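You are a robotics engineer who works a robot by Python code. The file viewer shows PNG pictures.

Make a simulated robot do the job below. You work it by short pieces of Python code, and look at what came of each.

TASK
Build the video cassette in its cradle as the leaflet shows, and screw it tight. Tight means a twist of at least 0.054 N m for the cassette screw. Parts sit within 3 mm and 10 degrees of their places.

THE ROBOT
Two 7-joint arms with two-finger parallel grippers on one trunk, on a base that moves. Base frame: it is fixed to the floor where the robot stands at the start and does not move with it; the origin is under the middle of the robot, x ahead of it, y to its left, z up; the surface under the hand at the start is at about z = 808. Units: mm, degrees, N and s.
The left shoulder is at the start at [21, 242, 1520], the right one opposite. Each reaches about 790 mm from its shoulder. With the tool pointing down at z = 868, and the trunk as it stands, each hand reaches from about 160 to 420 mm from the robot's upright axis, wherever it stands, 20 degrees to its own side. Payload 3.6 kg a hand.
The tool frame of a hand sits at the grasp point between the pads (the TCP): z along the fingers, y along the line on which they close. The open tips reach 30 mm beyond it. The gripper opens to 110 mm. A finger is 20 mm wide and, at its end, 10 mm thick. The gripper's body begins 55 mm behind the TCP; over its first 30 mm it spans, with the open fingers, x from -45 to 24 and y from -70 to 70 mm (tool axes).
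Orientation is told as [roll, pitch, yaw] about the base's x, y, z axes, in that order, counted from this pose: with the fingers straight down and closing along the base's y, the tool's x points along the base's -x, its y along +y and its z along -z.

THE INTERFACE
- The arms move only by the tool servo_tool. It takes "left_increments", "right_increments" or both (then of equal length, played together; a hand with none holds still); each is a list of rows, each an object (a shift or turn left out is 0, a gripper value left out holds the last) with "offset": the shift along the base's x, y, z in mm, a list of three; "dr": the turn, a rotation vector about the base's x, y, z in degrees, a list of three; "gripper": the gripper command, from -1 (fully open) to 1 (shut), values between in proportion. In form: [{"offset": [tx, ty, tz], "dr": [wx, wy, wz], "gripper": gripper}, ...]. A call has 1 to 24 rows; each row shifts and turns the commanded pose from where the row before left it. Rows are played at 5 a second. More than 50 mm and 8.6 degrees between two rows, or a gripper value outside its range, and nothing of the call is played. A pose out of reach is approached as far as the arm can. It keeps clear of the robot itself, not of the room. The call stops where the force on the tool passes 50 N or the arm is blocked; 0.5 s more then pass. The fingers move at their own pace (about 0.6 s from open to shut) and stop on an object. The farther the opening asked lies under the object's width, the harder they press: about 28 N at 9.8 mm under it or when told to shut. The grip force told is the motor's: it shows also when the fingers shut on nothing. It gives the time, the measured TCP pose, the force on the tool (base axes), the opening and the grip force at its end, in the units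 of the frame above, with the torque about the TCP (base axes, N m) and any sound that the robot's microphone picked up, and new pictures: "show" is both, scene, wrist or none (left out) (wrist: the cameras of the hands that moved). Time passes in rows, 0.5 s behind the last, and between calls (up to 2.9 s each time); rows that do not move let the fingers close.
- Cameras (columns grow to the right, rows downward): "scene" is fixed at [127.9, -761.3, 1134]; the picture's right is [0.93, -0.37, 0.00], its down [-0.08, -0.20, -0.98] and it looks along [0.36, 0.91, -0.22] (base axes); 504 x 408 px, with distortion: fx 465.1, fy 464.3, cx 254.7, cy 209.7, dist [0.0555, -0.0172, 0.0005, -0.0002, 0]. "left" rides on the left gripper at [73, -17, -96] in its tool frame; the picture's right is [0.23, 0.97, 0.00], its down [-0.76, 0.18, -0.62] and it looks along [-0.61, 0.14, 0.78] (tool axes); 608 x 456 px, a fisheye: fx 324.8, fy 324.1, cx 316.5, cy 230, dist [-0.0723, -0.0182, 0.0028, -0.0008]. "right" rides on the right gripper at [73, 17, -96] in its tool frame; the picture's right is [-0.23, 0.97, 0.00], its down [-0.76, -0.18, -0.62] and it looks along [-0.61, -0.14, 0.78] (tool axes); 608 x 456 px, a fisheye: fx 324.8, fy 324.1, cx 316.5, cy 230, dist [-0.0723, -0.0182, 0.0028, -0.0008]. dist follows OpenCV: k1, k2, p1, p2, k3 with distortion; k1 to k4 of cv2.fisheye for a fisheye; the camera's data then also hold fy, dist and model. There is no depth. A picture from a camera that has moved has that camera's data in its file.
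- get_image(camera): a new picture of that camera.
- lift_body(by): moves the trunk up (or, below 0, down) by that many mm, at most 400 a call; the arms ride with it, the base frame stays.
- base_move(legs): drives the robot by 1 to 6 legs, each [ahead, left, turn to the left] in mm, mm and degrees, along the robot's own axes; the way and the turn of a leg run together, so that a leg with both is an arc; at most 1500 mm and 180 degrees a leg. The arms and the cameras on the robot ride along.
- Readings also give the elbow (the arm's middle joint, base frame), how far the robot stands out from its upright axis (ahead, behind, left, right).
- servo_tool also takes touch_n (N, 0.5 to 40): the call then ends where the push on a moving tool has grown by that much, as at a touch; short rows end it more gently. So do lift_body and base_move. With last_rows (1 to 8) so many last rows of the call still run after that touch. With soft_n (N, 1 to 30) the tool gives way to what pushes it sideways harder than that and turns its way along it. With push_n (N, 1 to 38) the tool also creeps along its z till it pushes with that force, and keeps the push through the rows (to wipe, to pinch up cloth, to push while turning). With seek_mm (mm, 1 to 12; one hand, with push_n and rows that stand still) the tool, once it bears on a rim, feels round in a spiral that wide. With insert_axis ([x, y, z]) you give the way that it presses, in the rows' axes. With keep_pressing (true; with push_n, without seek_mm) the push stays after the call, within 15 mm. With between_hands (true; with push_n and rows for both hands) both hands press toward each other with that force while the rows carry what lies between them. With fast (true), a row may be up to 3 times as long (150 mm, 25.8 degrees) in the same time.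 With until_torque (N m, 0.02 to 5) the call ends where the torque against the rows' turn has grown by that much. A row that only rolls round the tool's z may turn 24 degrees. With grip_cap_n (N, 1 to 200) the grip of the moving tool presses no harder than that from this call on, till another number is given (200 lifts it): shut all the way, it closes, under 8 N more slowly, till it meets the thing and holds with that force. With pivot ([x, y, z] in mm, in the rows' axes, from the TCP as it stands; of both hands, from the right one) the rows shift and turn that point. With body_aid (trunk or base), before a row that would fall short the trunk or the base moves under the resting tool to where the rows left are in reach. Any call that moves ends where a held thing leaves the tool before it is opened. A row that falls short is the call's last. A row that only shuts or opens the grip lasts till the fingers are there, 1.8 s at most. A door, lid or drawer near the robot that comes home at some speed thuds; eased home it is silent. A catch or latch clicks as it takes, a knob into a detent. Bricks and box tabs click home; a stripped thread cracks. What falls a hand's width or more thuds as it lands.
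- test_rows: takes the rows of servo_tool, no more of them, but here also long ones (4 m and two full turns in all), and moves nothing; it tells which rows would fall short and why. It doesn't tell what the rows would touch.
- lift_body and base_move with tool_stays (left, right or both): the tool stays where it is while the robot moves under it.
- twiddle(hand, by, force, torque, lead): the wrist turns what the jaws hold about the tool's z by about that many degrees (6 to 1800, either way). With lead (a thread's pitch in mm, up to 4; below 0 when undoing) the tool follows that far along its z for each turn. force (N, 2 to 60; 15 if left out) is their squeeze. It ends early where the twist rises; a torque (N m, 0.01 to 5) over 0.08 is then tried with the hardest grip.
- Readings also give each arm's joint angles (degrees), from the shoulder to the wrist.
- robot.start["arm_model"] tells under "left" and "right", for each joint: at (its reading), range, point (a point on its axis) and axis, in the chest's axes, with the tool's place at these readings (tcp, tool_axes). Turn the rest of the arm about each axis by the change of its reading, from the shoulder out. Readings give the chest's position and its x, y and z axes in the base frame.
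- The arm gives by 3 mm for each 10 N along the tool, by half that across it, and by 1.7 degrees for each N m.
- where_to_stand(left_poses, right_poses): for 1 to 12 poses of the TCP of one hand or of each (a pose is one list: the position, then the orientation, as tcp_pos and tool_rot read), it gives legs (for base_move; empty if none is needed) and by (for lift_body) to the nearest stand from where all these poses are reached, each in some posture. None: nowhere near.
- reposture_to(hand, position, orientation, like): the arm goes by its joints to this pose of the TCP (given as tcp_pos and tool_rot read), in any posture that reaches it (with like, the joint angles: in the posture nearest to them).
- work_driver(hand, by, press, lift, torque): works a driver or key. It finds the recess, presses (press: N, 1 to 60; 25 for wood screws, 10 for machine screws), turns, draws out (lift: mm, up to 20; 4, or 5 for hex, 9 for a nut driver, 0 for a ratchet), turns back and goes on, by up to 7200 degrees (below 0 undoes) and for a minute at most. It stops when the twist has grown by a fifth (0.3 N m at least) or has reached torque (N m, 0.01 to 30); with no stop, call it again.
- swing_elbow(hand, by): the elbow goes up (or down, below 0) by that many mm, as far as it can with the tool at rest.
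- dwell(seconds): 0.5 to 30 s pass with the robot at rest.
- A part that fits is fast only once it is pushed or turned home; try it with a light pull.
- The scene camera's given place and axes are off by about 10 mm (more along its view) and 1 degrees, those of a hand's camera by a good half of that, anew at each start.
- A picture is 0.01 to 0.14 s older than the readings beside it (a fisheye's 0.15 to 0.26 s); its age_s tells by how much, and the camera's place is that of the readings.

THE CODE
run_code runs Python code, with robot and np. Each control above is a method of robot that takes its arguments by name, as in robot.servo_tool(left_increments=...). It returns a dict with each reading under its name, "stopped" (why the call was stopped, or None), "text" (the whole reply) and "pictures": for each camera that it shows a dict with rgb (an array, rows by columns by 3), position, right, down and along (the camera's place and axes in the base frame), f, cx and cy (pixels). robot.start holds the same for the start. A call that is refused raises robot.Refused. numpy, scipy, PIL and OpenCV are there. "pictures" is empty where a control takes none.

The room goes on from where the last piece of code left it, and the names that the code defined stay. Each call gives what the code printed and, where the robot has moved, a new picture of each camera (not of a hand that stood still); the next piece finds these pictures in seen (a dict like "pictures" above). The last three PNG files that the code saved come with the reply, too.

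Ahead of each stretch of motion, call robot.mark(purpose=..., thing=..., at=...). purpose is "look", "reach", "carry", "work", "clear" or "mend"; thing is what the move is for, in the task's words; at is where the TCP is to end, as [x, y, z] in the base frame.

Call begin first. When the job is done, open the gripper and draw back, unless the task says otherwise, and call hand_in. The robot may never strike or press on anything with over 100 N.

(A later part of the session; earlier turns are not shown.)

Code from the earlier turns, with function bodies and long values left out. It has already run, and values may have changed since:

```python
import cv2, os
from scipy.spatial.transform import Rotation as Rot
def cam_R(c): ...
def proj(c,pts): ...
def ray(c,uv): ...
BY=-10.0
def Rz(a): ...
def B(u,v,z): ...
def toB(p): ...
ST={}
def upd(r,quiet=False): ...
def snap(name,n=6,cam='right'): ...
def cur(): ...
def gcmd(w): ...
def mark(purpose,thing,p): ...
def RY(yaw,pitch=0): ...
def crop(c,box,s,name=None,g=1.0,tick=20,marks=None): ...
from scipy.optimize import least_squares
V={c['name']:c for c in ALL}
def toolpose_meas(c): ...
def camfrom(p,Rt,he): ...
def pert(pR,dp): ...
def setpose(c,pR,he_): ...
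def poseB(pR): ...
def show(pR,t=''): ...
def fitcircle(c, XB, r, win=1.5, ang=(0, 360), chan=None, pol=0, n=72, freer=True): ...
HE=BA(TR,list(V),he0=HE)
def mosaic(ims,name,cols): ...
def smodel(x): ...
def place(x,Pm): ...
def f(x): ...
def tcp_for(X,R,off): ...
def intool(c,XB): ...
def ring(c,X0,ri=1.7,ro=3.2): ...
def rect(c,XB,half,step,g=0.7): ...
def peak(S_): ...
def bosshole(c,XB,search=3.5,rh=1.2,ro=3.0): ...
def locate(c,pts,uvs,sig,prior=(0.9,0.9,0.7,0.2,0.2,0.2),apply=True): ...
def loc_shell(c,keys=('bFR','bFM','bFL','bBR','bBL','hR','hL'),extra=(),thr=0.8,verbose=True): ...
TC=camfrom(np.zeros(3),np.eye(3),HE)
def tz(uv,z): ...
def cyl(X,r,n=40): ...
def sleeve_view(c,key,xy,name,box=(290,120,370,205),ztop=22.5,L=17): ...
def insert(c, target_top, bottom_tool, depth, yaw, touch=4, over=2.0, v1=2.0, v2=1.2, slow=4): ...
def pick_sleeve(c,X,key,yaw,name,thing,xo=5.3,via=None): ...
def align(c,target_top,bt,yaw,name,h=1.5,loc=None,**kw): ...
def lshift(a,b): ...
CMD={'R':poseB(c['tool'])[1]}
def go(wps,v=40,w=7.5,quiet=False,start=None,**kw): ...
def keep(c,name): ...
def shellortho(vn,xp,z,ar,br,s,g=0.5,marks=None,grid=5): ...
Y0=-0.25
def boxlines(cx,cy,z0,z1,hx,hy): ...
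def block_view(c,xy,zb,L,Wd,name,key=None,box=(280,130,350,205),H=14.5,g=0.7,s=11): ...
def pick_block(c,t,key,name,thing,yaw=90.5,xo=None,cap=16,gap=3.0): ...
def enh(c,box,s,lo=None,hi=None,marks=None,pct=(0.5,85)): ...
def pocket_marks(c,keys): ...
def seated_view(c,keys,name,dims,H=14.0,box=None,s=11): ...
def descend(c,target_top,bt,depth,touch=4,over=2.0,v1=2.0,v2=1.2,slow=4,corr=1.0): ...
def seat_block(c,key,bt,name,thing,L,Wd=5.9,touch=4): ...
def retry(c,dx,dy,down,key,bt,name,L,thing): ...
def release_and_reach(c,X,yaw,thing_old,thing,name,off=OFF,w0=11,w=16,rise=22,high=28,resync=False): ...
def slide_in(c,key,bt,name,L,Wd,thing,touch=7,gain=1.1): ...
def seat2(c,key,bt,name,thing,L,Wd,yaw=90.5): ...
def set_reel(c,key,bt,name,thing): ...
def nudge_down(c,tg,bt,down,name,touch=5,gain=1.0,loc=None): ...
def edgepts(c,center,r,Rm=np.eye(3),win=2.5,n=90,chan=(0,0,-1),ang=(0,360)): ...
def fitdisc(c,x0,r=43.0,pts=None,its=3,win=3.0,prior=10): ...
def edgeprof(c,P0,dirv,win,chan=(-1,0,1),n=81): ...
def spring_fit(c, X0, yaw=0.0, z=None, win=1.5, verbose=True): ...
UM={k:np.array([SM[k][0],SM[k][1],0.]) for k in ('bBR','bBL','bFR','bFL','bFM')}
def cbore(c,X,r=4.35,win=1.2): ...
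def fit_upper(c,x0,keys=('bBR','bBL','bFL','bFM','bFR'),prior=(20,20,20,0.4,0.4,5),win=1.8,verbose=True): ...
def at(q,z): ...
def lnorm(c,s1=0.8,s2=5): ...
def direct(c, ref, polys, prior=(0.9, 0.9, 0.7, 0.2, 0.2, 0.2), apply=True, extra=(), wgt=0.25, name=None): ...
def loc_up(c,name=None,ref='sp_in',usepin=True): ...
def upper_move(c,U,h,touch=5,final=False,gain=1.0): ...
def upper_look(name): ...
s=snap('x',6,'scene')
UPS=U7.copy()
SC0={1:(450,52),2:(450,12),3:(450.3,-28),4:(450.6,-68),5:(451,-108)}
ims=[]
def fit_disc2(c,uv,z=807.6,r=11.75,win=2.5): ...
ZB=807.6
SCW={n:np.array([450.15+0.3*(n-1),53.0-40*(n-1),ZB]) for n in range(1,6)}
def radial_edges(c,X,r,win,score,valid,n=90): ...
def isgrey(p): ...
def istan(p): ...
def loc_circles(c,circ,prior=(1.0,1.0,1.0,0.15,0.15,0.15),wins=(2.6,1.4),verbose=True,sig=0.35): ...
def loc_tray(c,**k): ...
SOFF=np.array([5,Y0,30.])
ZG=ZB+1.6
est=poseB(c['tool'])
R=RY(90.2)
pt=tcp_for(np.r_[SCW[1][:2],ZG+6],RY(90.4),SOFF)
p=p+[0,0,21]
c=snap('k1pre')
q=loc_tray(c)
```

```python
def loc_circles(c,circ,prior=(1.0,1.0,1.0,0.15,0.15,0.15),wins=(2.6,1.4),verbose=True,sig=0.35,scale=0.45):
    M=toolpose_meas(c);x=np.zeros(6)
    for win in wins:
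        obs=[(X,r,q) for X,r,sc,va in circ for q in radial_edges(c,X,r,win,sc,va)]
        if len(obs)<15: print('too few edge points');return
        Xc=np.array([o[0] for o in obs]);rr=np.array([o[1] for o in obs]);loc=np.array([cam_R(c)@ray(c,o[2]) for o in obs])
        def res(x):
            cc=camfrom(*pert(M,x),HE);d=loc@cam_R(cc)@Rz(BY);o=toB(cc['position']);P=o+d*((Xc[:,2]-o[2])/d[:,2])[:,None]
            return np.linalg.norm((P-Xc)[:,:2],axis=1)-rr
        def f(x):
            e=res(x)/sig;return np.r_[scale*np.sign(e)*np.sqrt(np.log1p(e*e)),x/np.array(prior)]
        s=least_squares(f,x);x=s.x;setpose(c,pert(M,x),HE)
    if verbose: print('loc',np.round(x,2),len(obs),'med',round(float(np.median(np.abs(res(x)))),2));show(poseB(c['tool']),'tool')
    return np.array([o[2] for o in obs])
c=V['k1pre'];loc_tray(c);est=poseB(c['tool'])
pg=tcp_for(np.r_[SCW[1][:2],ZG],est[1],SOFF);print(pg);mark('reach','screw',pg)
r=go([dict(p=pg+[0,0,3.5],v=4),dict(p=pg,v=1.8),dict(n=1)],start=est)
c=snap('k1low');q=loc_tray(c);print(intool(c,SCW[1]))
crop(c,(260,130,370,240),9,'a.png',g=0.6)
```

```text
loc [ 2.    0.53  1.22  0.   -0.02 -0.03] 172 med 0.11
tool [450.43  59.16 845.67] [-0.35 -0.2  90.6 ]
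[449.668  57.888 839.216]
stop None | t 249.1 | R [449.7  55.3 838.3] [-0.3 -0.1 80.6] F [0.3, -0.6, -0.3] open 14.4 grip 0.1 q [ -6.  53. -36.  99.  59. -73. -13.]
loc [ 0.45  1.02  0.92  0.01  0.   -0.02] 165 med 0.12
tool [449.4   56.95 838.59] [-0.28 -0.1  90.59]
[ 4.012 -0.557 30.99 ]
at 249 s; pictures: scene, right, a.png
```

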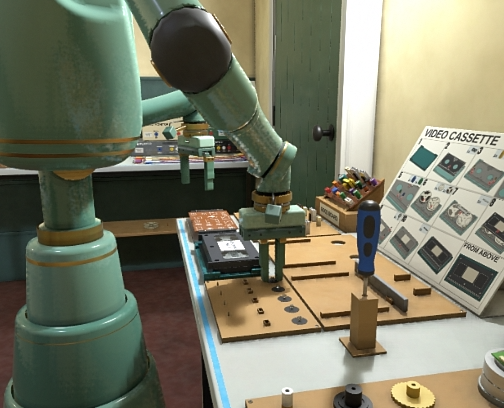

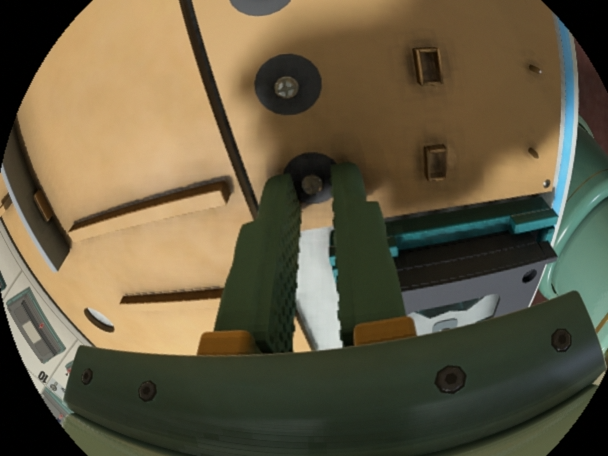

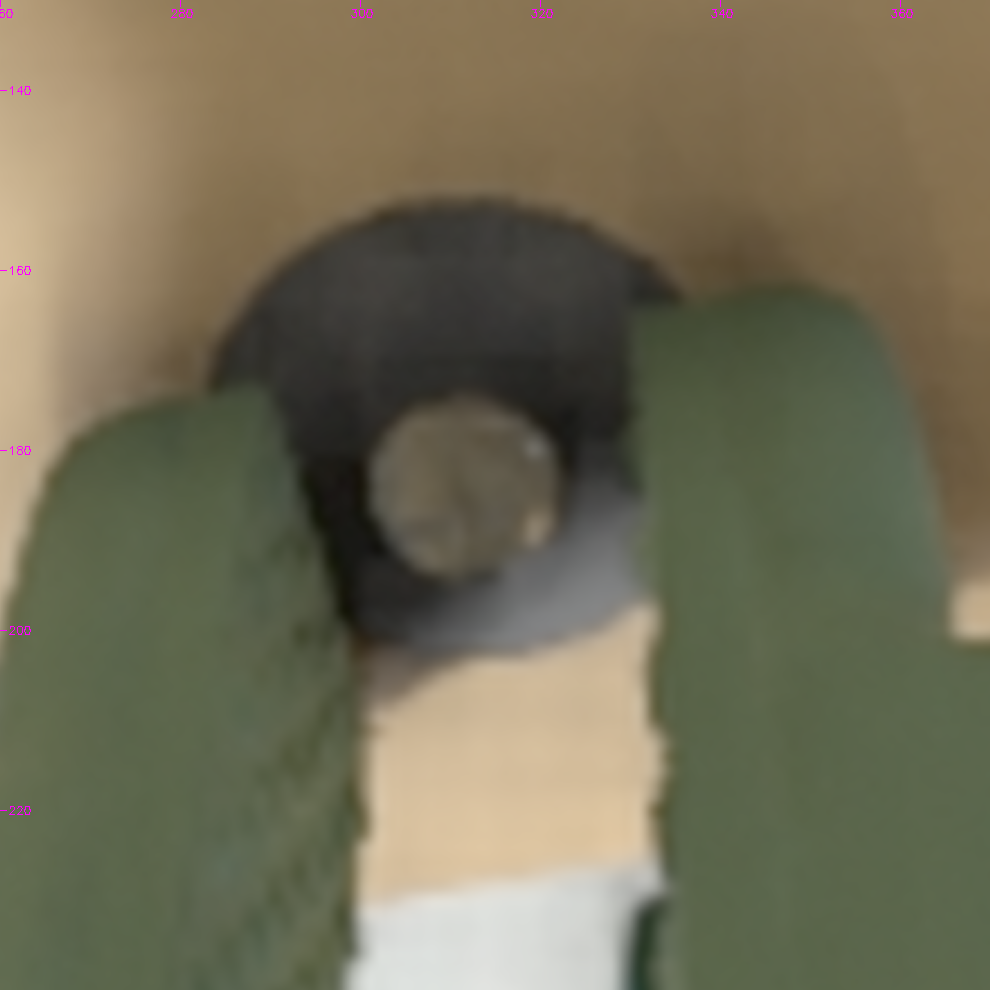

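```python
c=V['k1low'];est=poseB(c['tool']);p=est[0]
r=go([dict(g=1.0),dict(n=1)],start=est)
c=snap('k1grip');loc_tray(c);print(intool(c,SCW[1]));est=poseB(c['tool']);p=est[0]
mark('carry','screw',place(UPS,UM['bBR'])+[0,5,32])
r=go([dict(p=p+[0,0,3],v=3),dict(p=p+[0,0,9],v=6),dict(p=p+[0,0,19],v=10)],start=est)
c=snap('k1lift');loc_tray(c)
mosaic([crop(V[k],(285,145,345,215),11,None,g=0.55,tick=10) for k in ('k1grip','k1lift')],'a.png',2)
```

```text
stop None | t 249.9 | R [449.3  56.3 838.6] [-0.3 -0.1 80.6] F [0.1, 0.3, 1.2] open 6.6 grip 28.2 q [ -6.  52. -36.  99.  59. -73. -13.]
loc [ 0.9   0.28 -0.08  0.01 -0.   -0.02] 150 med 0.12
tool [450.23  57.42 838.04] [-0.31 -0.11 90.63]
[ 4.47   0.291 30.435]
stop None | t 251.0 | R [448.4  56.  857.1] [-0.3 -0.1 80.6] F [-0.4, -0.3, 0.2] open 6.6 grip 28.4 q [ -6.  55. -35. 103.  61. -75. -10.]
loc [ 1.1   0.47 -0.02  0.02 -0.02 -0.01] 175 med 0.1
tool [449.28  56.44 856.76] [-0.33 -0.14 90.57]
at 251 s; pictures: scene, right, a.png
```

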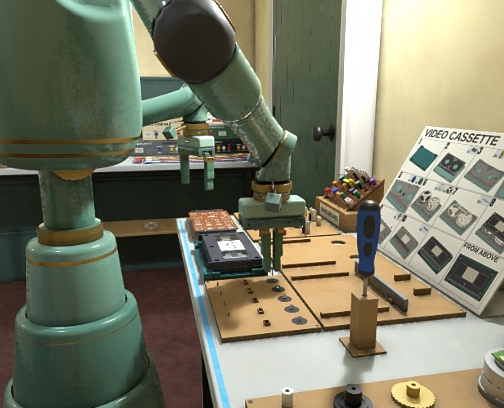

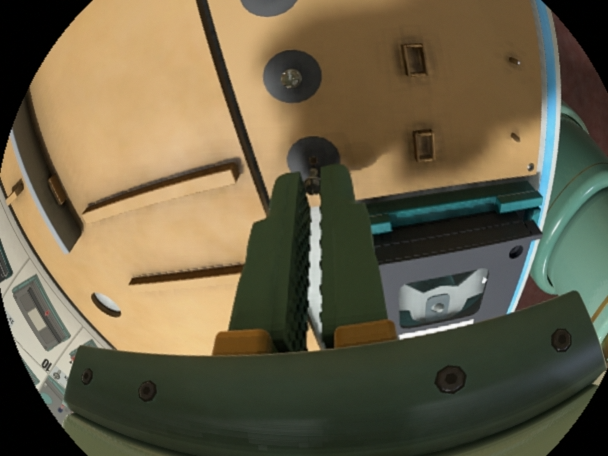

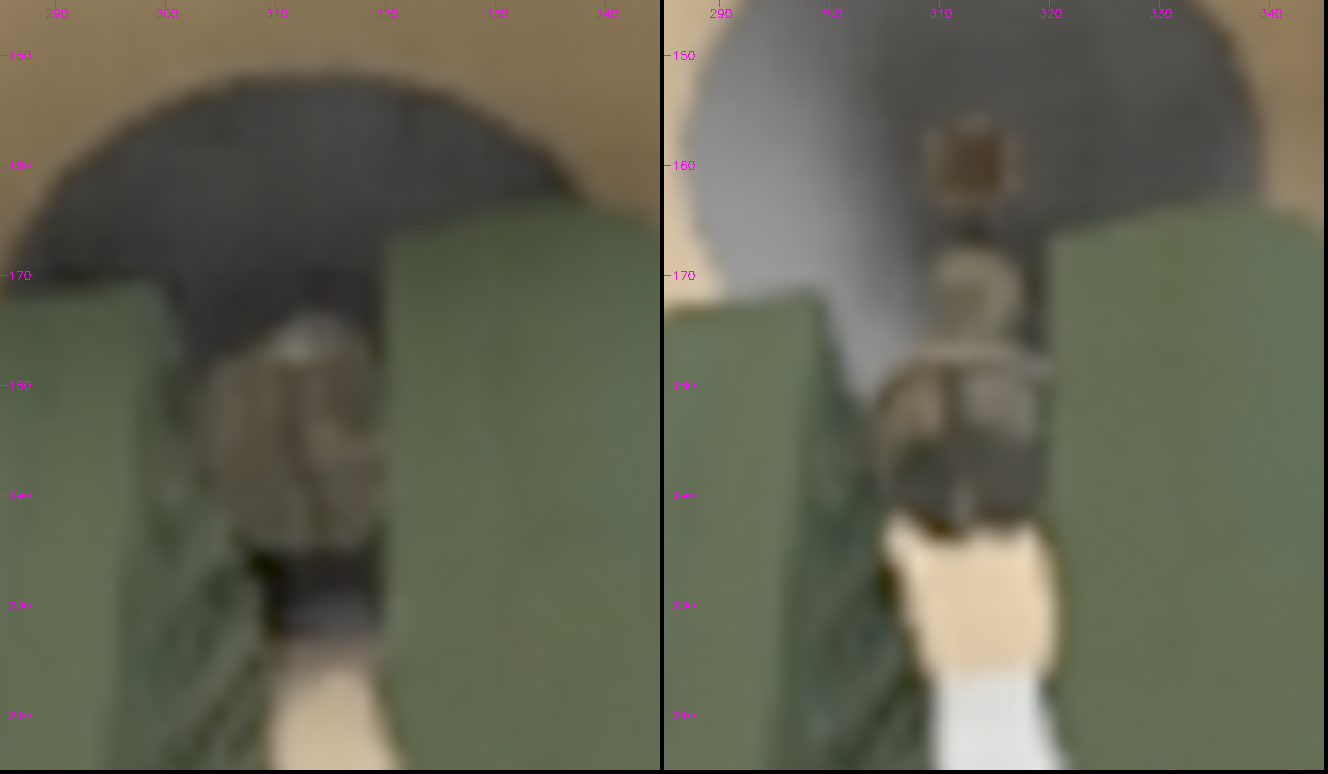

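```python
for z in (24,25.8,27.5,30.4,33,35,36,37,38,40): print(z,np.round(proj(TC,np.array([4.47,-0.25,z])),1))
def toolring(X,r,n=48): 
    a=np.linspace(0,2*np.pi,n+1);return proj(TC,np.c_[X[0]+r*np.cos(a),X[1]+r*np.sin(a),np.full(n+1,X[2])])
mk_=[(toolring([4.47,-0.25,27.4],3.75),(255,0,0)),(toolring([4.47,-0.25,25.0],3.5),(0,255,0)),(toolring([4.47,-0.25,36],1.5),(0,0,255))]
ims=[crop(V[k],(295,155,331,205),16,None,g=0.5,tick=10,marks=m) for k,m in (('k1grip',mk_),('k1lift',mk_),('k1lift',None))]
mosaic(ims,'a.png',3)
s=snap('x',6,'scene');crop(s,(255,245,295,295),18,'b.png',g=0.8,tick=10)
```

```text
24 [312.  186.9]
25.8 [312.1 184.4]
27.5 [312.2 182.2]
30.4 [312.3 178.5]
33 [312.4 175.4]
35 [312.5 173. ]
36 [312.6 171.8]
37 [312.6 170.7]
38 [312.6 169.6]
40 [312.7 167.4]
at 251 s; pictures: a.png, b.png
```

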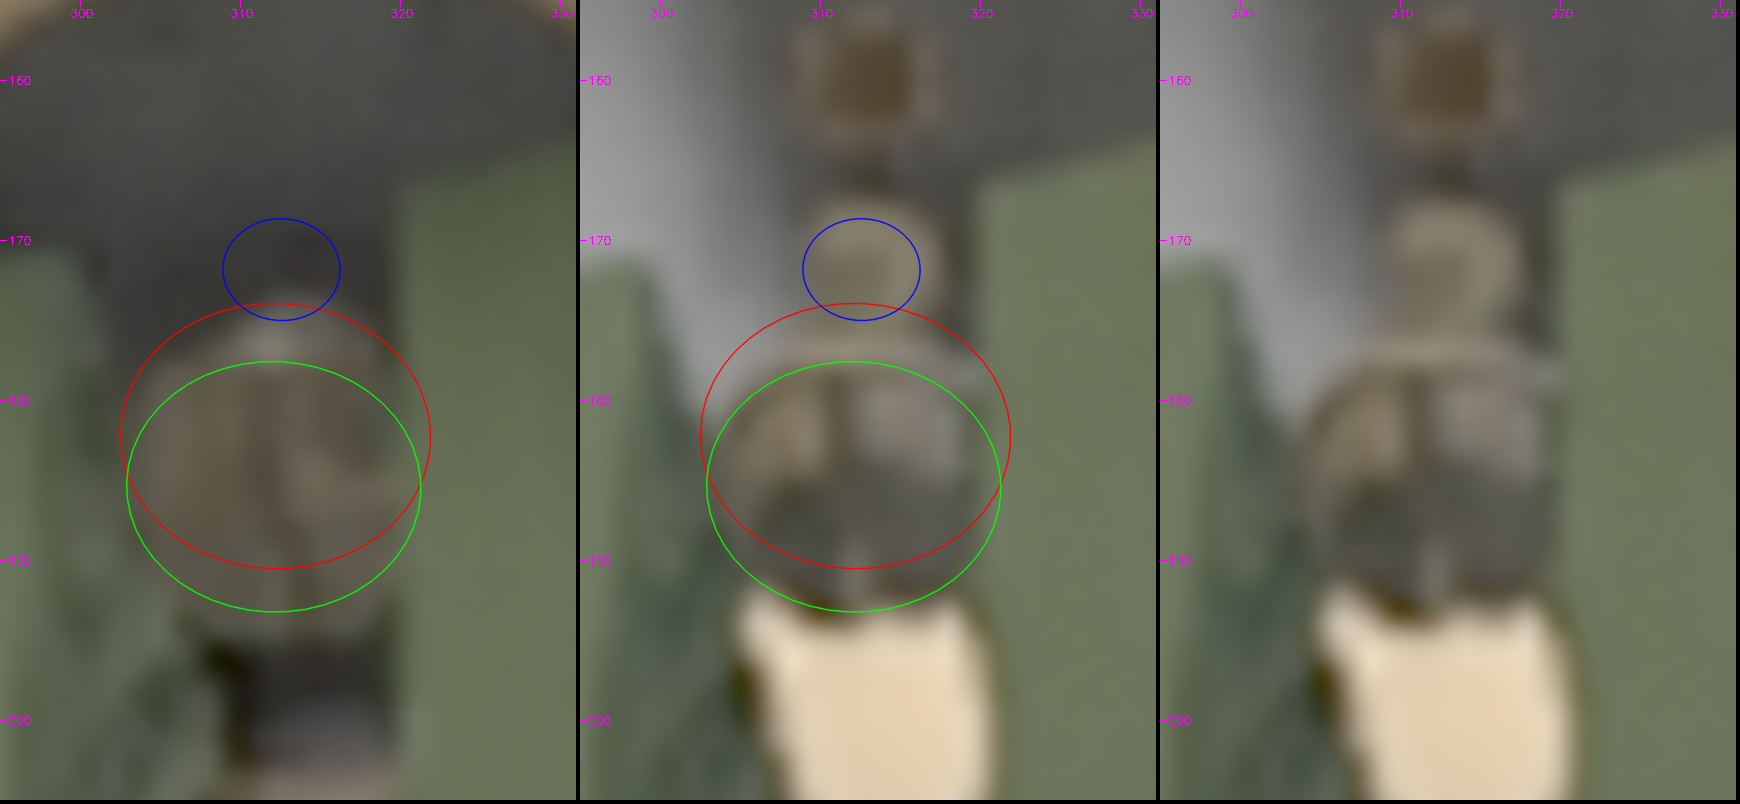

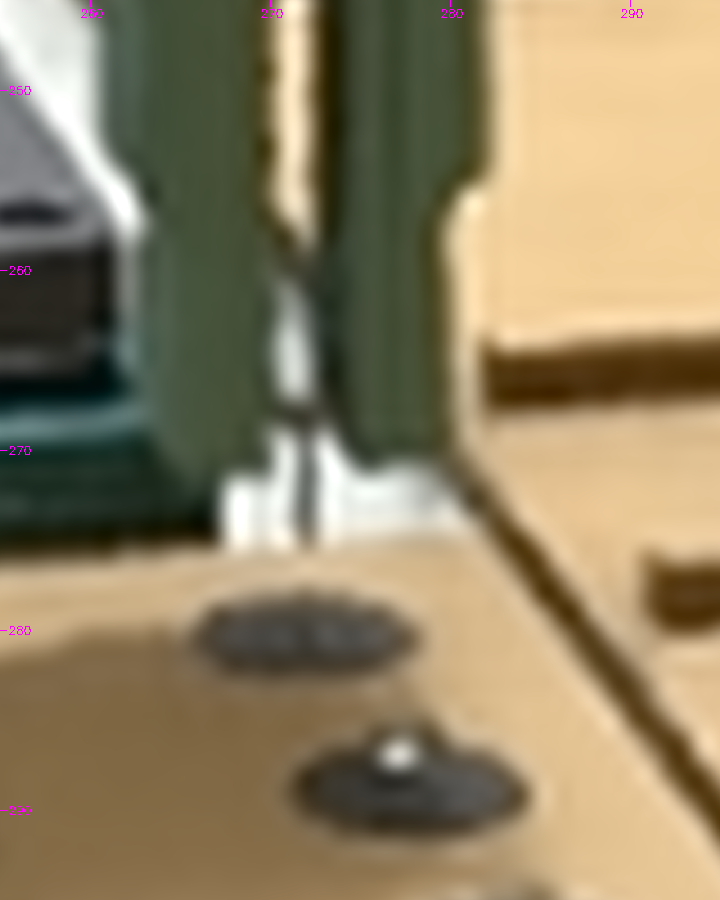

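```python
def line_edges(c,P0,P1,nrm,win,step=2.5,minc=0.12):
    f=np.log(np.asarray(c['f32'],np.float32)+10);P0=np.array(P0,float);P1=np.array(P1,float);n=max(2,int(np.linalg.norm(P1-P0)/step));d=np.linspace(-win,win,41)
    pts=(P0[None,None]+np.linspace(0,1,n)[:,None,None]*(P1-P0)[None,None]+d[None,:,None]*np.asarray(nrm)[None,None])
    m=proj(c,pts@Rz(BY).T).astype(np.float32);raw=cv2.remap(np.asarray(c['f32'],np.float32),m[...,0],m[...,1],cv2.INTER_CUBIC);pr=(np.maximum(raw,0)+10)**0.8
    s=cv2.GaussianBlur(np.linalg.norm(np.gradient(pr,axis=1),axis=2).astype(np.float32),(5,1),1.0);out=[]
    for i in range(n):
        k=int(s[i].argmax())
        if k<2 or k>38: continue
        u,v=m[i,k]
        if not(3<u<604 and 3<v<350) or np.hypot(u-316,v-230)>300 or HANDMASK(c)[int(v),int(u)]: continue
        if np.abs(np.log((raw[i,min(k+8,40)]+10)/(raw[i,max(k-8,0)]+10))).max()<minc: continue
        den=s[i,k-1]-2*s[i,k]+s[i,k+1];dk=0.5*(s[i,k-1]-s[i,k+1])/den if den else 0
        out.append((m[i,k]+(m[i,k+1]-m[i,k-1])/2*dk,d[k]+dk*win/20))
    return out
def HANDMASK(c):
    if 'hm' not in c:
        f=cv2.GaussianBlur(np.asarray(c['f32'],np.float32),(0,0),0.8);g=((f[...,1]>1.07*f[...,0]+1)&(f[...,1]>1.1*f[...,2]+1)).astype(np.uint8);g[:140]=0
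        g=cv2.morphologyEx(g,cv2.MORPH_OPEN,np.ones((3,3),np.uint8));c['hm']=cv2.dilate(g,np.ones((7,7),np.uint8))>0
    return c['hm']
for k in ('up_pre2','up_pre','up_lift2','up_rel'):
    c=V[k];x0={'up_pre2':[527.3,-7.2,828.4,0,0,-3.7],'up_pre':[545.2,-30.6,827.2,0,0,0.54],'up_lift2':[526.14,-7.45,835.11,0,0,-3.78],'up_rel':UPS}[k]
    U=fit_upper(c,x0,prior=(20,20,20,3,3,5),verbose=False);Ru=Rot.from_euler('xyz',U[3:],degrees=True).as_matrix();o=[]
    for nm,(A_,B_,N_) in {'labB':([24.5,-29,0],[24.5,29,0],[1,0,0]),'labF':([-24,-29,0],[-24,29,0],[1,0,0]),'labR':([-22,-31,0],[22,-31,0],[0,1,0]),'labL':([-22,31,0],[22,31,0],[0,1,0]),'back':([46.5,-88,0],[46.5,88,0],[1,0,0]),'front':([-48.6,-85,0],[-48.6,85,0],[1,0,0]),'left':([-45,93,0],[44,93,0],[0,1,0]),'right':([-45,-93,0],[44,-93,0],[0,1,0])}.items():
        e=[a[1] for a in line_edges(c,place(U,A_),place(U,B_),Ru@N_,2.0)]
        if len(e)>3: o.append('%s %.2f(%d,%.2f)'%(nm,np.dot(A_,N_)+np.median(e),len(e),np.median(np.abs(e-np.median(e)))))
    print(k,o)
```

```text
up_pre2 ['labB 25.39(23,0.08)', 'labF -23.13(23,0.10)', 'labR -31.05(17,0.07)', 'labL 31.62(17,0.16)', 'back 46.60(70,0.11)', 'front -48.52(58,0.11)', 'left 94.17(35,0.19)']
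up_pre ['labB 25.36(23,0.09)', 'labF -23.17(23,0.08)', 'labR -30.96(17,0.06)', 'labL 31.61(17,0.16)', 'back 46.63(70,0.08)', 'front -48.58(43,0.07)', 'left 93.51(35,0.23)']
up_lift2 ['labB 25.38(23,0.07)', 'labF -23.08(23,0.08)', 'labR -31.01(17,0.04)', 'labL 31.53(17,0.13)', 'back 46.62(59,0.07)', 'front -48.47(46,0.07)', 'left 93.40(35,0.13)', 'right -93.37(4,0.01)']
up_rel ['labB 25.36(23,0.05)', 'labF -23.13(23,0.05)', 'labR -31.05(17,0.04)', 'labL 31.47(17,0.07)', 'back 46.48(55,0.08)', 'front -48.62(53,0.12)', 'left 93.39(15,0.34)', 'right -93.45(5,0.04)']
at 251 s; pictures: none, as the robot has not moved
```

```python
ULINES=[([25.25,-29,.3],[25.25,29,.3],[1,0,0]),([-23.11,-29,.3],[-23.11,29,.3],[1,0,0]),([-21,-31.17,.3],[23,-31.17,.3],[0,1,0]),([-21,31.17,.3],[23,31.17,.3],[0,1,0]),
        ([46.55,-90,0],[46.55,90,0],[1,0,0]),([-48.55,-86,0],[-48.55,86,0],[1,0,0]),([-45,93.45,0],[44,93.45,0],[0,1,0]),([-45,-93.45,0],[44,-93.45,0],[0,1,0])]
EMPTY=['bBL','bFL','bFM','bFR','bBR']
def loc_top(c,prior=(1.0,1.0,1.0,0.15,0.15,0.15),wins=(2.6,1.2,0.8),verbose=True,sig=0.25,scale=0.45,holes=None,U=None):
    U=UPS if U is None else U
    M=toolpose_meas(c);x=np.zeros(6);Ru=Rot.from_euler('xyz',U[3:],degrees=True).as_matrix();holes=EMPTY if holes is None else holes;hm=HANDMASK(c)
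    for win in wins:
        L=[(np.array(A_,float),np.array(N_,float),q) for A_,B_,N_ in ULINES for q,_ in line_edges(c,place(U,A_),place(U,B_),Ru@N_,win,minc=0.25)]
        C=[(UM[k],q) for k in holes for q in radial_edges(c,place(U,UM[k]),4.5,min(win,1.5),lambda p:(np.maximum(p,0)**0.8).sum(-1),lambda a,b:a.sum()<0.8*b.sum(),n=40) if not hm[int(q[1]),int(q[0])] and np.hypot(q[0]-313,q[1]-175)>7]
        qs=[l[2] for l in L]+[l[1] for l in C];loc=np.array([cam_R(c)@ray(c,q) for q in qs]);nl=len(L)
        X0=np.array([l[0] for l in L]+[l[0] for l in C]);Nn=np.array([l[1] for l in L]).reshape(-1,3)
        def res(x):
            cc=camfrom(*pert(M,x),HE);d=loc@cam_R(cc)@Rz(BY)@Ru;o=Ru.T@(toB(cc['position'])-U[:3]);P=o+d*((X0[:,2]-o[2])/d[:,2])[:,None]-X0
            return np.r_[(P[:nl]*Nn).sum(1),np.linalg.norm(P[nl:,:2],axis=1)-4.5]
        def f(x):
            e=res(x)/sig;return np.r_[scale*np.sign(e)*np.sqrt(np.log1p(e*e)),x/np.array(prior)]
        x=least_squares(f,x).x;setpose(c,pert(M,x),HE)
    if verbose: print('loc',np.round(x,2),nl,len(C),'med',round(float(np.median(np.abs(res(x)))),2));show(poseB(c['tool']),'tool')
    return np.array(qs)
for k in ('up_rel','up_done'):
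    cc=dict(V[k]);show(poseB(cc['tool']),k);loc_top(cc)
c=V['k1lift'];est=poseB(c['tool']);p=est[0];TIP=np.array([4.5,0.0,39.3]);R=RY(90.2)
H=place(UPS,UM['bBL']);ph=tcp_for(H+[0,0,2.5],RY(90.4),TIP);print(ph);mark('carry','screw',ph-[0,0,9])
d=np.r_[(ph-p)[:2],0];d/=np.linalg.norm(d)
r=go([dict(p=at(p+4*d,p[2]+16),v=18),dict(p=at(p+20*d,886),v=22),dict(p=at(ph-25*d,887),R=R,v=40),dict(p=at(ph-6*d,885),v=22),dict(p=ph+[0,0,2],v=8),dict(p=ph,v=2),dict(n=1)],start=est)
c=snap('k1hov');q=loc_top(c);print('hole in tool',np.round(intool(c,H),2))
crop(c,(0,0,608,456),2,'a.png',g=0.7,marks=[([a],(255,0,0)) for a in q[::2]])
crop(c,(290,140,340,205),14,'b.png',g=0.55,tick=10,marks=[(toolring(intool(c,H),4.5),(255,0,0)),(toolring([4.5,0,37],1.5),(0,255,0))])
```

```text
up_rel [392.31 187.63 854.22] [ 0.26  0.25 90.19]
loc [ 0.52  0.4   1.14 -0.06 -0.05  0.02] 178 151 med 0.12
tool [392.34 187.55 854.23] [ 0.24  0.23 90.2 ]
up_done [392.5  188.97 875.83] [ 0.2   0.14 90.16]
loc [ 0.48 -0.07  0.47 -0.04 -0.04  0.08] 189 143 med 0.11
tool [392.29 187.58 875.6 ] [ 0.15  0.17 90.24]
[430.766 276.702 879.047]
stop None | t 253.2 | R [429.6 275.1 879.4] [-0.3 -0.1 80.6] F [-0.1, 0.9, -0.4] open 6.6 grip 28.5 q [  14.   25.  -47.   98.   59. -106.   14.]
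loc [ 0.86  0.12  2.57 -0.    0.    0.07] 82 63 med 0.1
tool [430.55 276.21 880.68] [-0.34 -0.11 90.67]
hole in tool [ 4.1   0.06 43.42]
at 253 s; pictures: scene, right, a.png, b.png
```

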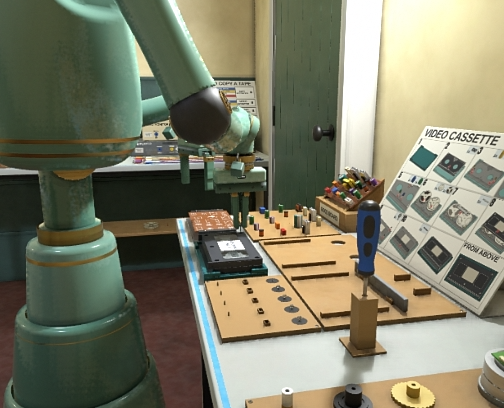

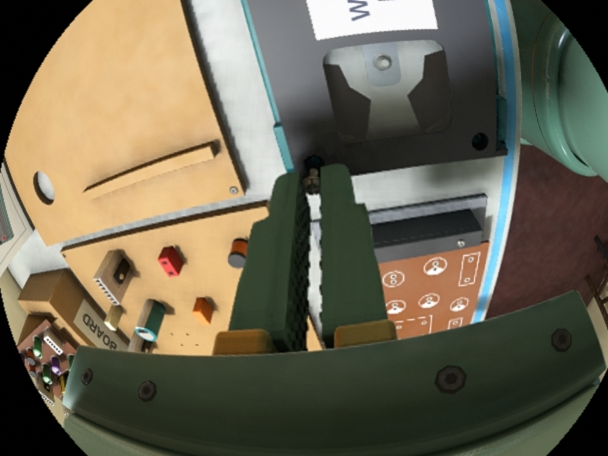

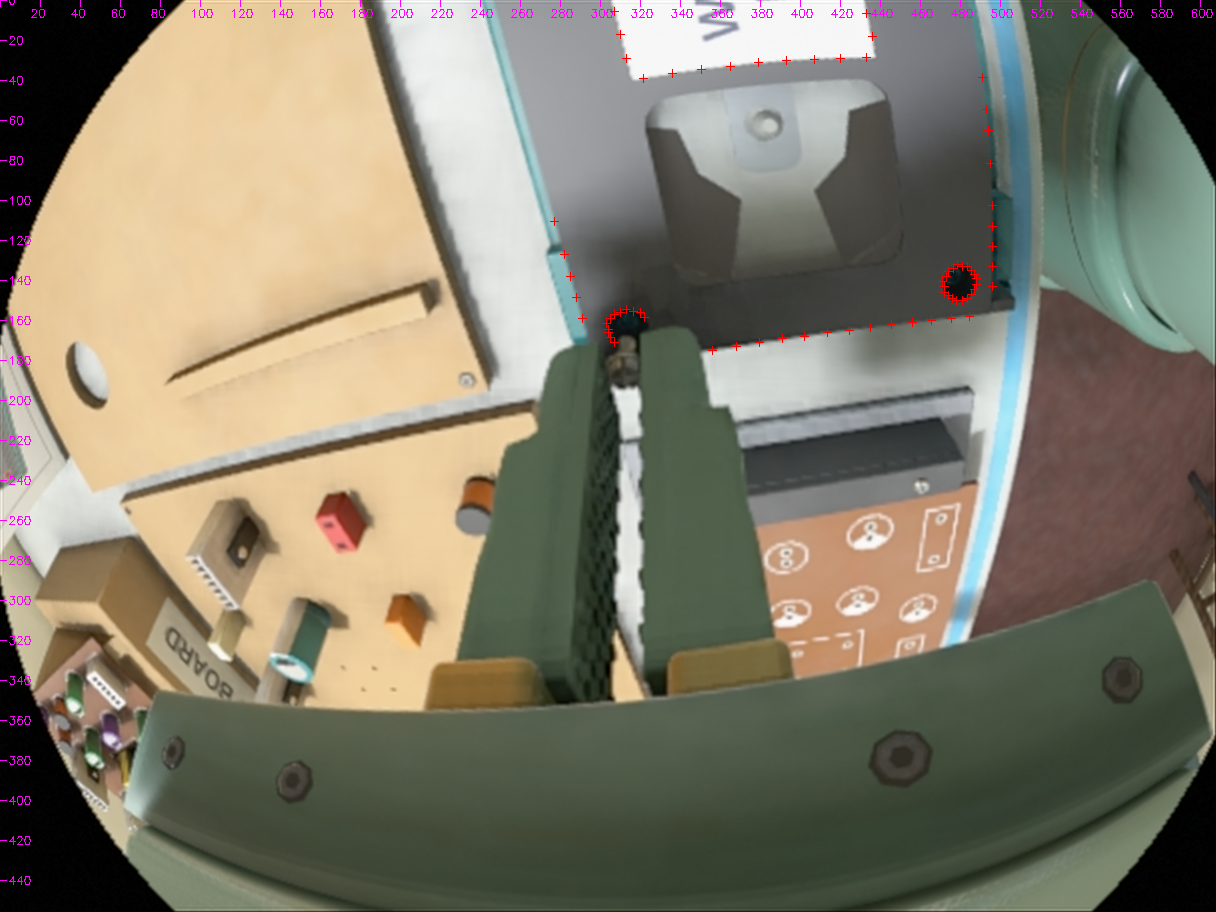

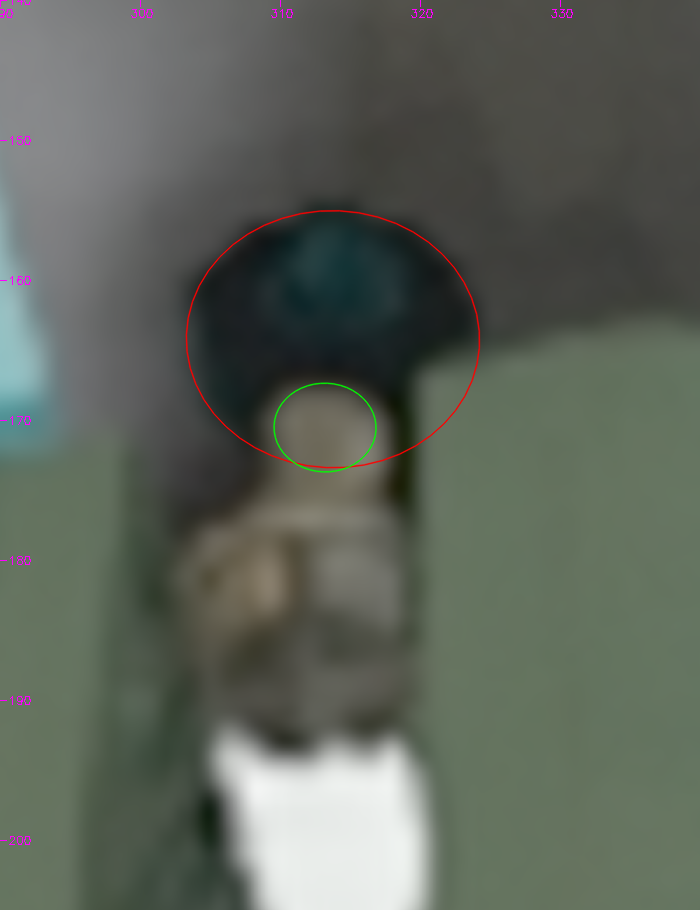

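```python
def screw_down(c,key,name,tip=None,touch=4,gain=1.0):
    tip=TIP if tip is None else tip
    H=place(UPS,UM[key]);est=poseB(c['tool']);p1=tcp_for(H,est[1],[tip[0],tip[1],30.6]);p1[:2]=est[0][:2]+(p1-est[0])[:2]*gain
    mark('carry','screw',p1+[0,0,2]);gap=est[0][2]-p1[2];print('shift',np.round(p1-est[0],2))
    w=[dict(p=np.r_[p1[:2],est[0][2]-2],n=1),dict(p=p1+[0,0,7],v=2)] if gap>10 else [dict(p=np.r_[p1[:2],est[0][2]+0.2],n=2)]
    r=go(w+[dict(p=p1,v=0.9)],start=est,touch_n=touch)
    c=snap(name);q=loc_top(c,holes=[k for k in EMPTY if k!=key]);print('hole in tool',np.round(intool(c,H),2),ST['right_ft_force'],ST['right_torque'])
    if 'sound' in r['text']: print(r['text'])
    crop(c,(290,150,340,210),14,'b.png',g=0.55,tick=10,marks=[(toolring(intool(c,H),4.5),(255,0,0)),(toolring([tip[0],tip[1],37],1.6),(0,255,0))]);return c
c=screw_down(V['k1hov'],'bBL','k1in')
```

```text
shift [  0.01   0.43 -12.82]
stop stopped in row 8 (right hand): the force on the tool changed by as much as was asked; the commanded pose now lies on the row's line, as far along as the tool got | t 255.2 | R [430.  277.  870.8] [-0.3 -0.1 80.6] F [-0.2, -1.0, 1.3] open 6.6 grip 27.8 q [  14.   24.  -48.   96.   58. -104.   13.]
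loc [ 0.43  2.52 -1.49  0.11 -0.07 -0.01] 73 40 med 0.16
tool [429.45 279.1  869.41] [-0.37 -0.22 90.62]
hole in tool [ 7.04 -1.06 32.14] [-0.2, -1.0, 1.3] [0.01, 0.02, -0.03]
at 255 s; pictures: scene, right, b.png
```

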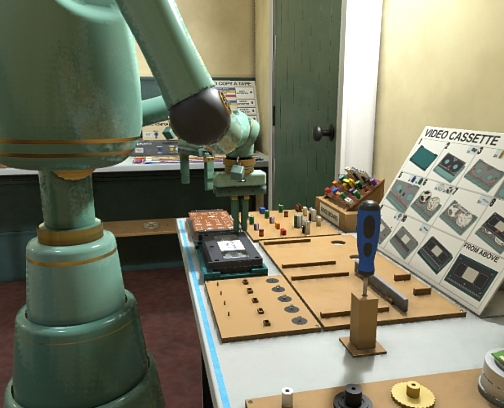

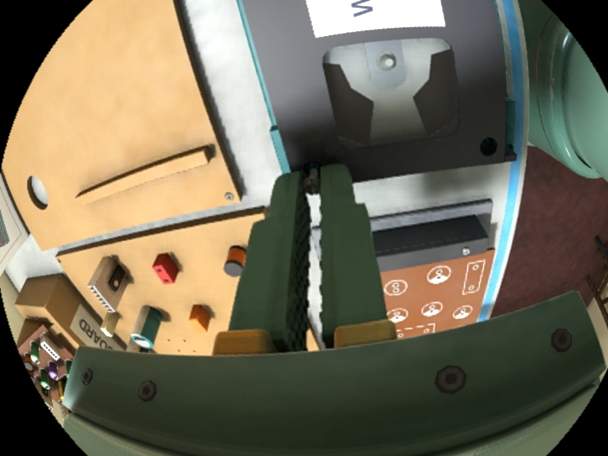

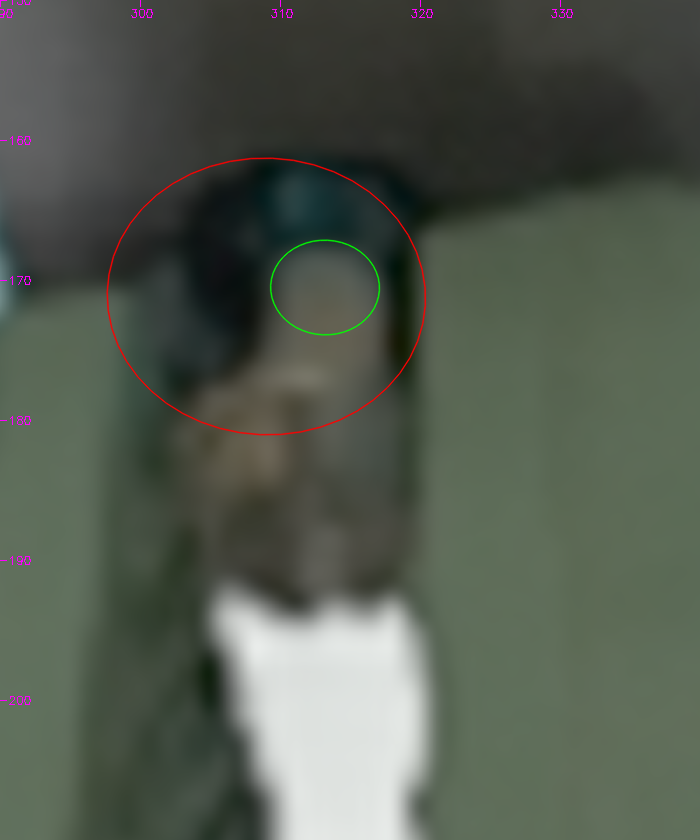

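```python
c=V['k1in'];H=place(UPS,UM['bBL'])
def loc_top2(c,holes=None,verbose=True,starts=((0,0,0),(0,0,2),(0,0,-2),(0,1.5,1),(0,-1.5,1),(1.5,0,1),(-1.5,0,1))):
    M=toolpose_meas(c);best_=None
    for s0 in starts:
        setpose(c,pert(M,np.r_[np.array([0.7,0.5,0.7])+s0,0,0,0]),HE);q=loc_top(c,holes=holes,verbose=False,wins=(2.6,1.5,1.0,0.8))
        sc=len(q)
        if best_ is None or sc>best_[0]: best_=(sc,c['tool'],q)
        if verbose>1: print(s0,sc,np.round(poseB(c['tool'])[0],2))
    setpose(c,best_[1],HE)
    if verbose: print('loc',np.round(c['tool'][0]-M[0],2),best_[0]);show(poseB(c['tool']),'tool')
    return best_[2]
q=loc_top2(c,holes=['bFL'],verbose=2);print(np.round(intool(c,H),2))
crop(c,(230,0,530,200),4,'a.png',g=0.6,marks=[([a],(255,0,0)) for a in q]+[(proj(c,np.array([B(*place(UPS,np.array(A_)+(np.array(B_)-A_)*t)) for t in np.linspace(0,1,30)])),(0,255,0)) for A_,B_,N_ in ULINES[3:7]])
crop(c,(290,150,340,210),14,'b.png',g=0.55,tick=10,marks=[(toolring(intool(c,H),4.5),(255,0,0)),(toolring([4.5,0,37],1.6),(0,255,0))])
```

```text
(0, 0, 0) 111 [429.44 279.16 869.35]
(0, 0, 2) 114 [429.42 279.17 869.34]
(0, 0, -2) 111 [429.43 279.14 869.39]
(0, 1.5, 1) 113 [429.42 279.15 869.36]
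(0, -1.5, 1) 111 [429.42 279.1  869.44]
(1.5, 0, 1) 118 [430.7  277.87 871.75]
(-1.5, 0, 1) 80 [428.98 277.87 871.49]
loc [1.45 1.09 0.85] 118
tool [430.7  277.87 871.75] [-0.35 -0.14 90.66]
[ 5.75  0.18 34.49]
at 255 s; pictures: a.png, b.png
```

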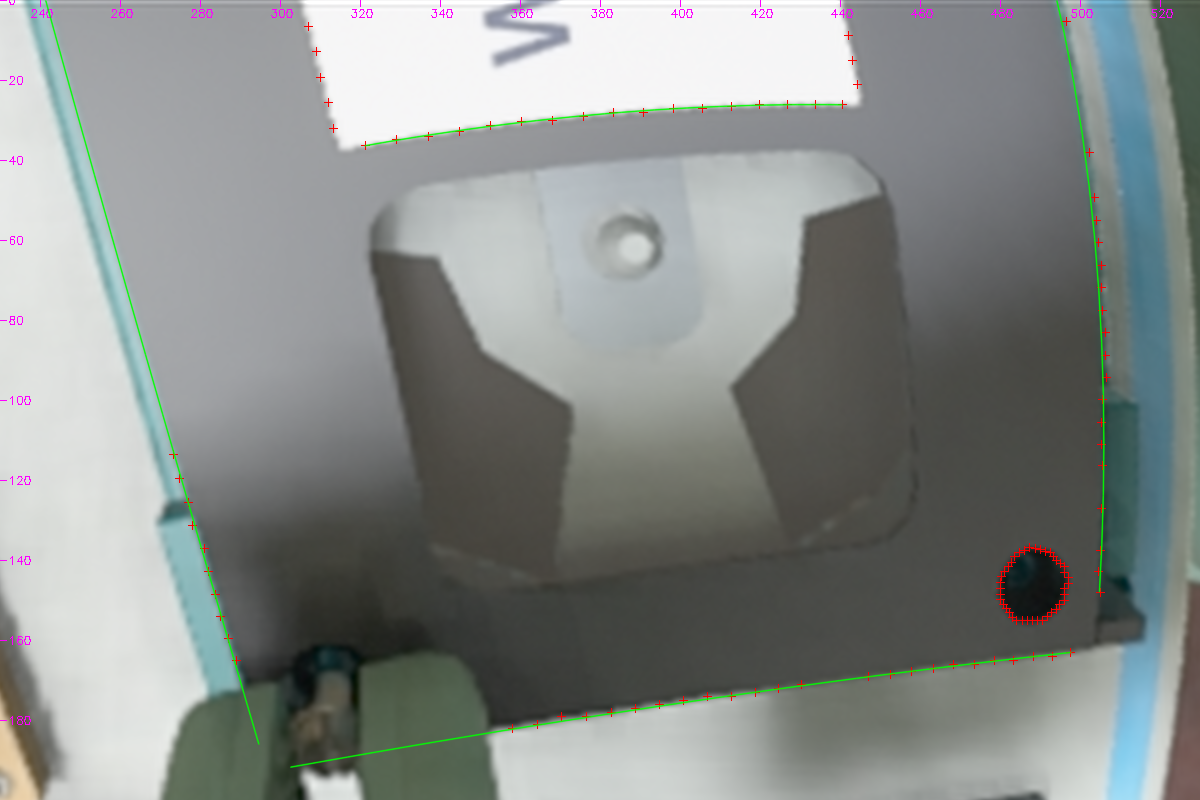

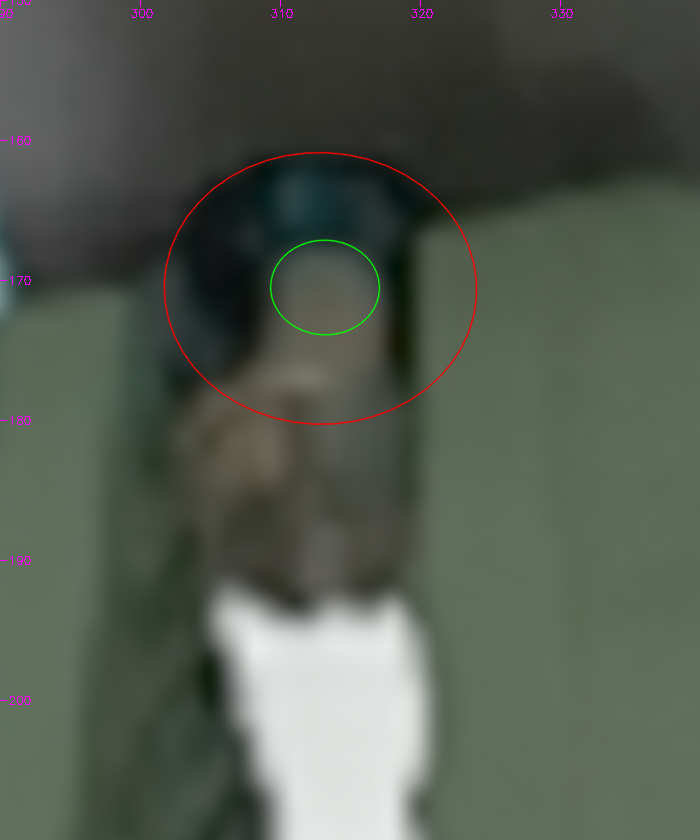

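```python
UL_ALL=list(ULINES)
def loc_top2(c,holes=None,verbose=True,U=None):
    global ULINES
    setpose(c,pert(toolpose_meas(c),np.array([0.8,0.5,0.7,0,0,0])),HE)
    try:
        ULINES=[UL_ALL[i] for i in (0,1,2,3,6,7)];loc_top(c,holes=holes,verbose=False,wins=(3.0,1.5),U=U)
        ULINES=UL_ALL;q=loc_top(c,holes=holes,verbose=verbose,wins=(0.9,0.8),U=U)
    finally: ULINES=UL_ALL
    return q
for k in ('k1hov','k1in'): loc_top2(V[k],holes=['bFL']);print(intool(V[k],H))
TIP=np.array([4.5,0.0,38.0])
def screw_down(c,key,name,tip=None,touch=4,gain=1.0):
    tip=TIP if tip is None else tip
    H=place(UPS,UM[key]);est=poseB(c['tool']);p1=tcp_for(H,est[1],[tip[0],tip[1],30.3]);p1[:2]=est[0][:2]+(p1-est[0])[:2]*gain
    mark('carry','screw',p1+[0,0,1.5]);gap=est[0][2]-p1[2];print('shift',np.round(p1-est[0],2))
    w=[dict(p=np.r_[p1[:2],est[0][2]-2],n=1),dict(p=p1+[0,0,6],v=2)] if gap>8.5 else [dict(p=np.r_[p1[:2],est[0][2]+0.2],n=2)]
    r=go(w+[dict(p=p1,v=0.9)],start=est,touch_n=touch)
    c=snap(name);q=loc_top2(c,holes=[k for k in EMPTY if k!=key]);print('hole in tool',np.round(intool(c,H),2),ST['right_ft_force'],ST['right_torque'])
    if 'sound' in r['text']: print(r['text'])
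    crop(c,(290,150,340,210),14,'b.png',g=0.55,tick=10,marks=[(toolring(intool(c,H),4.5),(255,0,0)),(toolring([tip[0],tip[1],37],1.6),(0,255,0))]);return c
c=screw_down(V['k1in'],'bBL','k1in2',touch=5)
```

```text
loc [0.86 0.1  2.56 0.01 0.01 0.06] 82 40 med 0.1
tool [430.56 276.19 880.67] [-0.32 -0.12 90.66]
[ 4.083  0.056 43.417]
loc [ 1.44  1.1   0.87  0.04 -0.04  0.05] 78 40 med 0.1
tool [430.69 277.88 871.76] [-0.35 -0.14 90.68]
[ 5.765  0.171 34.497]
shift [-0.13 -1.26 -4.2 ]
stop stopped in row 7 (right hand): the force on the tool changed by as much as was asked; the commanded pose now lies on the row's line, as far along as the tool got | t 257.3 | R [430.2 277.  870.6] [-0.3 -0.1 80.6] F [-0.1, 0.2, 1.6] open 6.6 grip 28.4 q [  14.   24.  -48.   96.   58. -104.   12.]
loc [ 0.27 -0.12  0.21  0.04 -0.05  0.09] 86 40 med 0.11
tool [430.95 276.73 870.23] [-0.35 -0.21 90.69]
hole in tool [ 4.65  0.4  32.96] [-0.1, 0.2, 1.6] [-0.01, 0.0, 0.03]
at 257 s; pictures: scene, b.png
```

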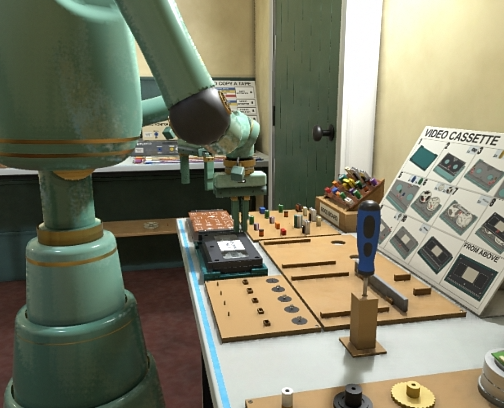

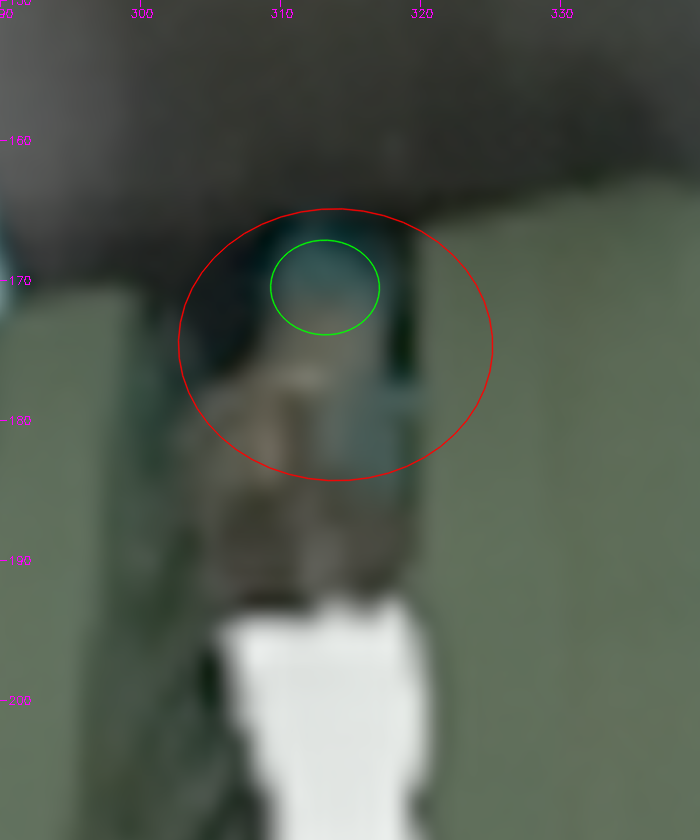

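```python
c=V['k1in2'];est=poseB(c['tool']);pv=Rz(BY)@est[1]@np.array([4.5,0.15,30.])
rows=[{'dr':[0,0,-8.0]} for i in range(19)]
print(robot.test_rows(right_increments=rows)['text'])
mark('work','screw',est[0])
r=upd(robot.servo_tool(right_increments=rows,pivot=[float(x) for x in pv],push_n=4))
print([l for l in r['text'].split('\n') if not l.startswith(('left','chest','robot','stands','trunk'))])
CMD['R']=Rz(-8.0*19)@CMD['R']
c=snap('k1turn');q=loc_top2(c,holes=['bFL','bFM','bFR','bBR']);print('hole in tool',np.round(intool(c,H),2))
crop(c,(0,0,608,456),2,'a.png',g=0.7,marks=[([a],(255,0,0)) for a in q[::2]])
crop(c,(290,150,340,210),14,'b.png',g=0.55,tick=10,marks=[(toolring(intool(c,H),4.5),(255,0,0)),(toolring([4.5,0,37],1.6),(0,255,0))])
```

```text
every row is in reach
stop stopped in row 19 (right hand): the arm was blocked (upper arm on the robot's body); the commanded pose is now the measured one | t 261.7 | R [433.7 266.8 867.1] [ -0.2   0.  -65.3] F [0.1, 2.2, 2.4] open 6.6 grip 28.6 q [  -3.   -5.   -8.   96.   31. -112.  125.]
['time: 261.7', 'right_tcp_pos: [473.4, 187.4, 867.1]', 'right_tool_rot: [-0.2, 0.0, -65.3]', 'right_ft_force: [0.1, 2.2, 2.4]', 'right_torque: [0.08, -0.01, -0.01]', 'right_opening: 6.6', 'right_finger_force: 28.6', 'right_joint angles: [-3.2, -5.4, -8.2, 95.7, 30.6, -112.2, 124.7]', 'right_elbow: [208.2, 74.7, 1075.7]', "right joints allow a turn about the tool's z of: [0.0, -340.0]", 'the right upper arm leant on something, up to 47 N', 'hardest press of base, trunk or arm so far: 47 N', 'stops so far: 1', "stopped in row 19 (right hand): the arm was blocked (upper arm on the robot's body); the commanded pose is now the measured one"]
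loc [1.81 1.16 0.53 0.12 0.01 0.42] 105 108 med 0.18
tool [434.59 268.35 866.98] [ -0.16   0.16 -54.89]
hole in tool [ 5.26 -0.8  29.75]
at 262 s; hardest press of base, trunk or arm so far: 47 N; pictures: scene, right, a.png, b.png
```

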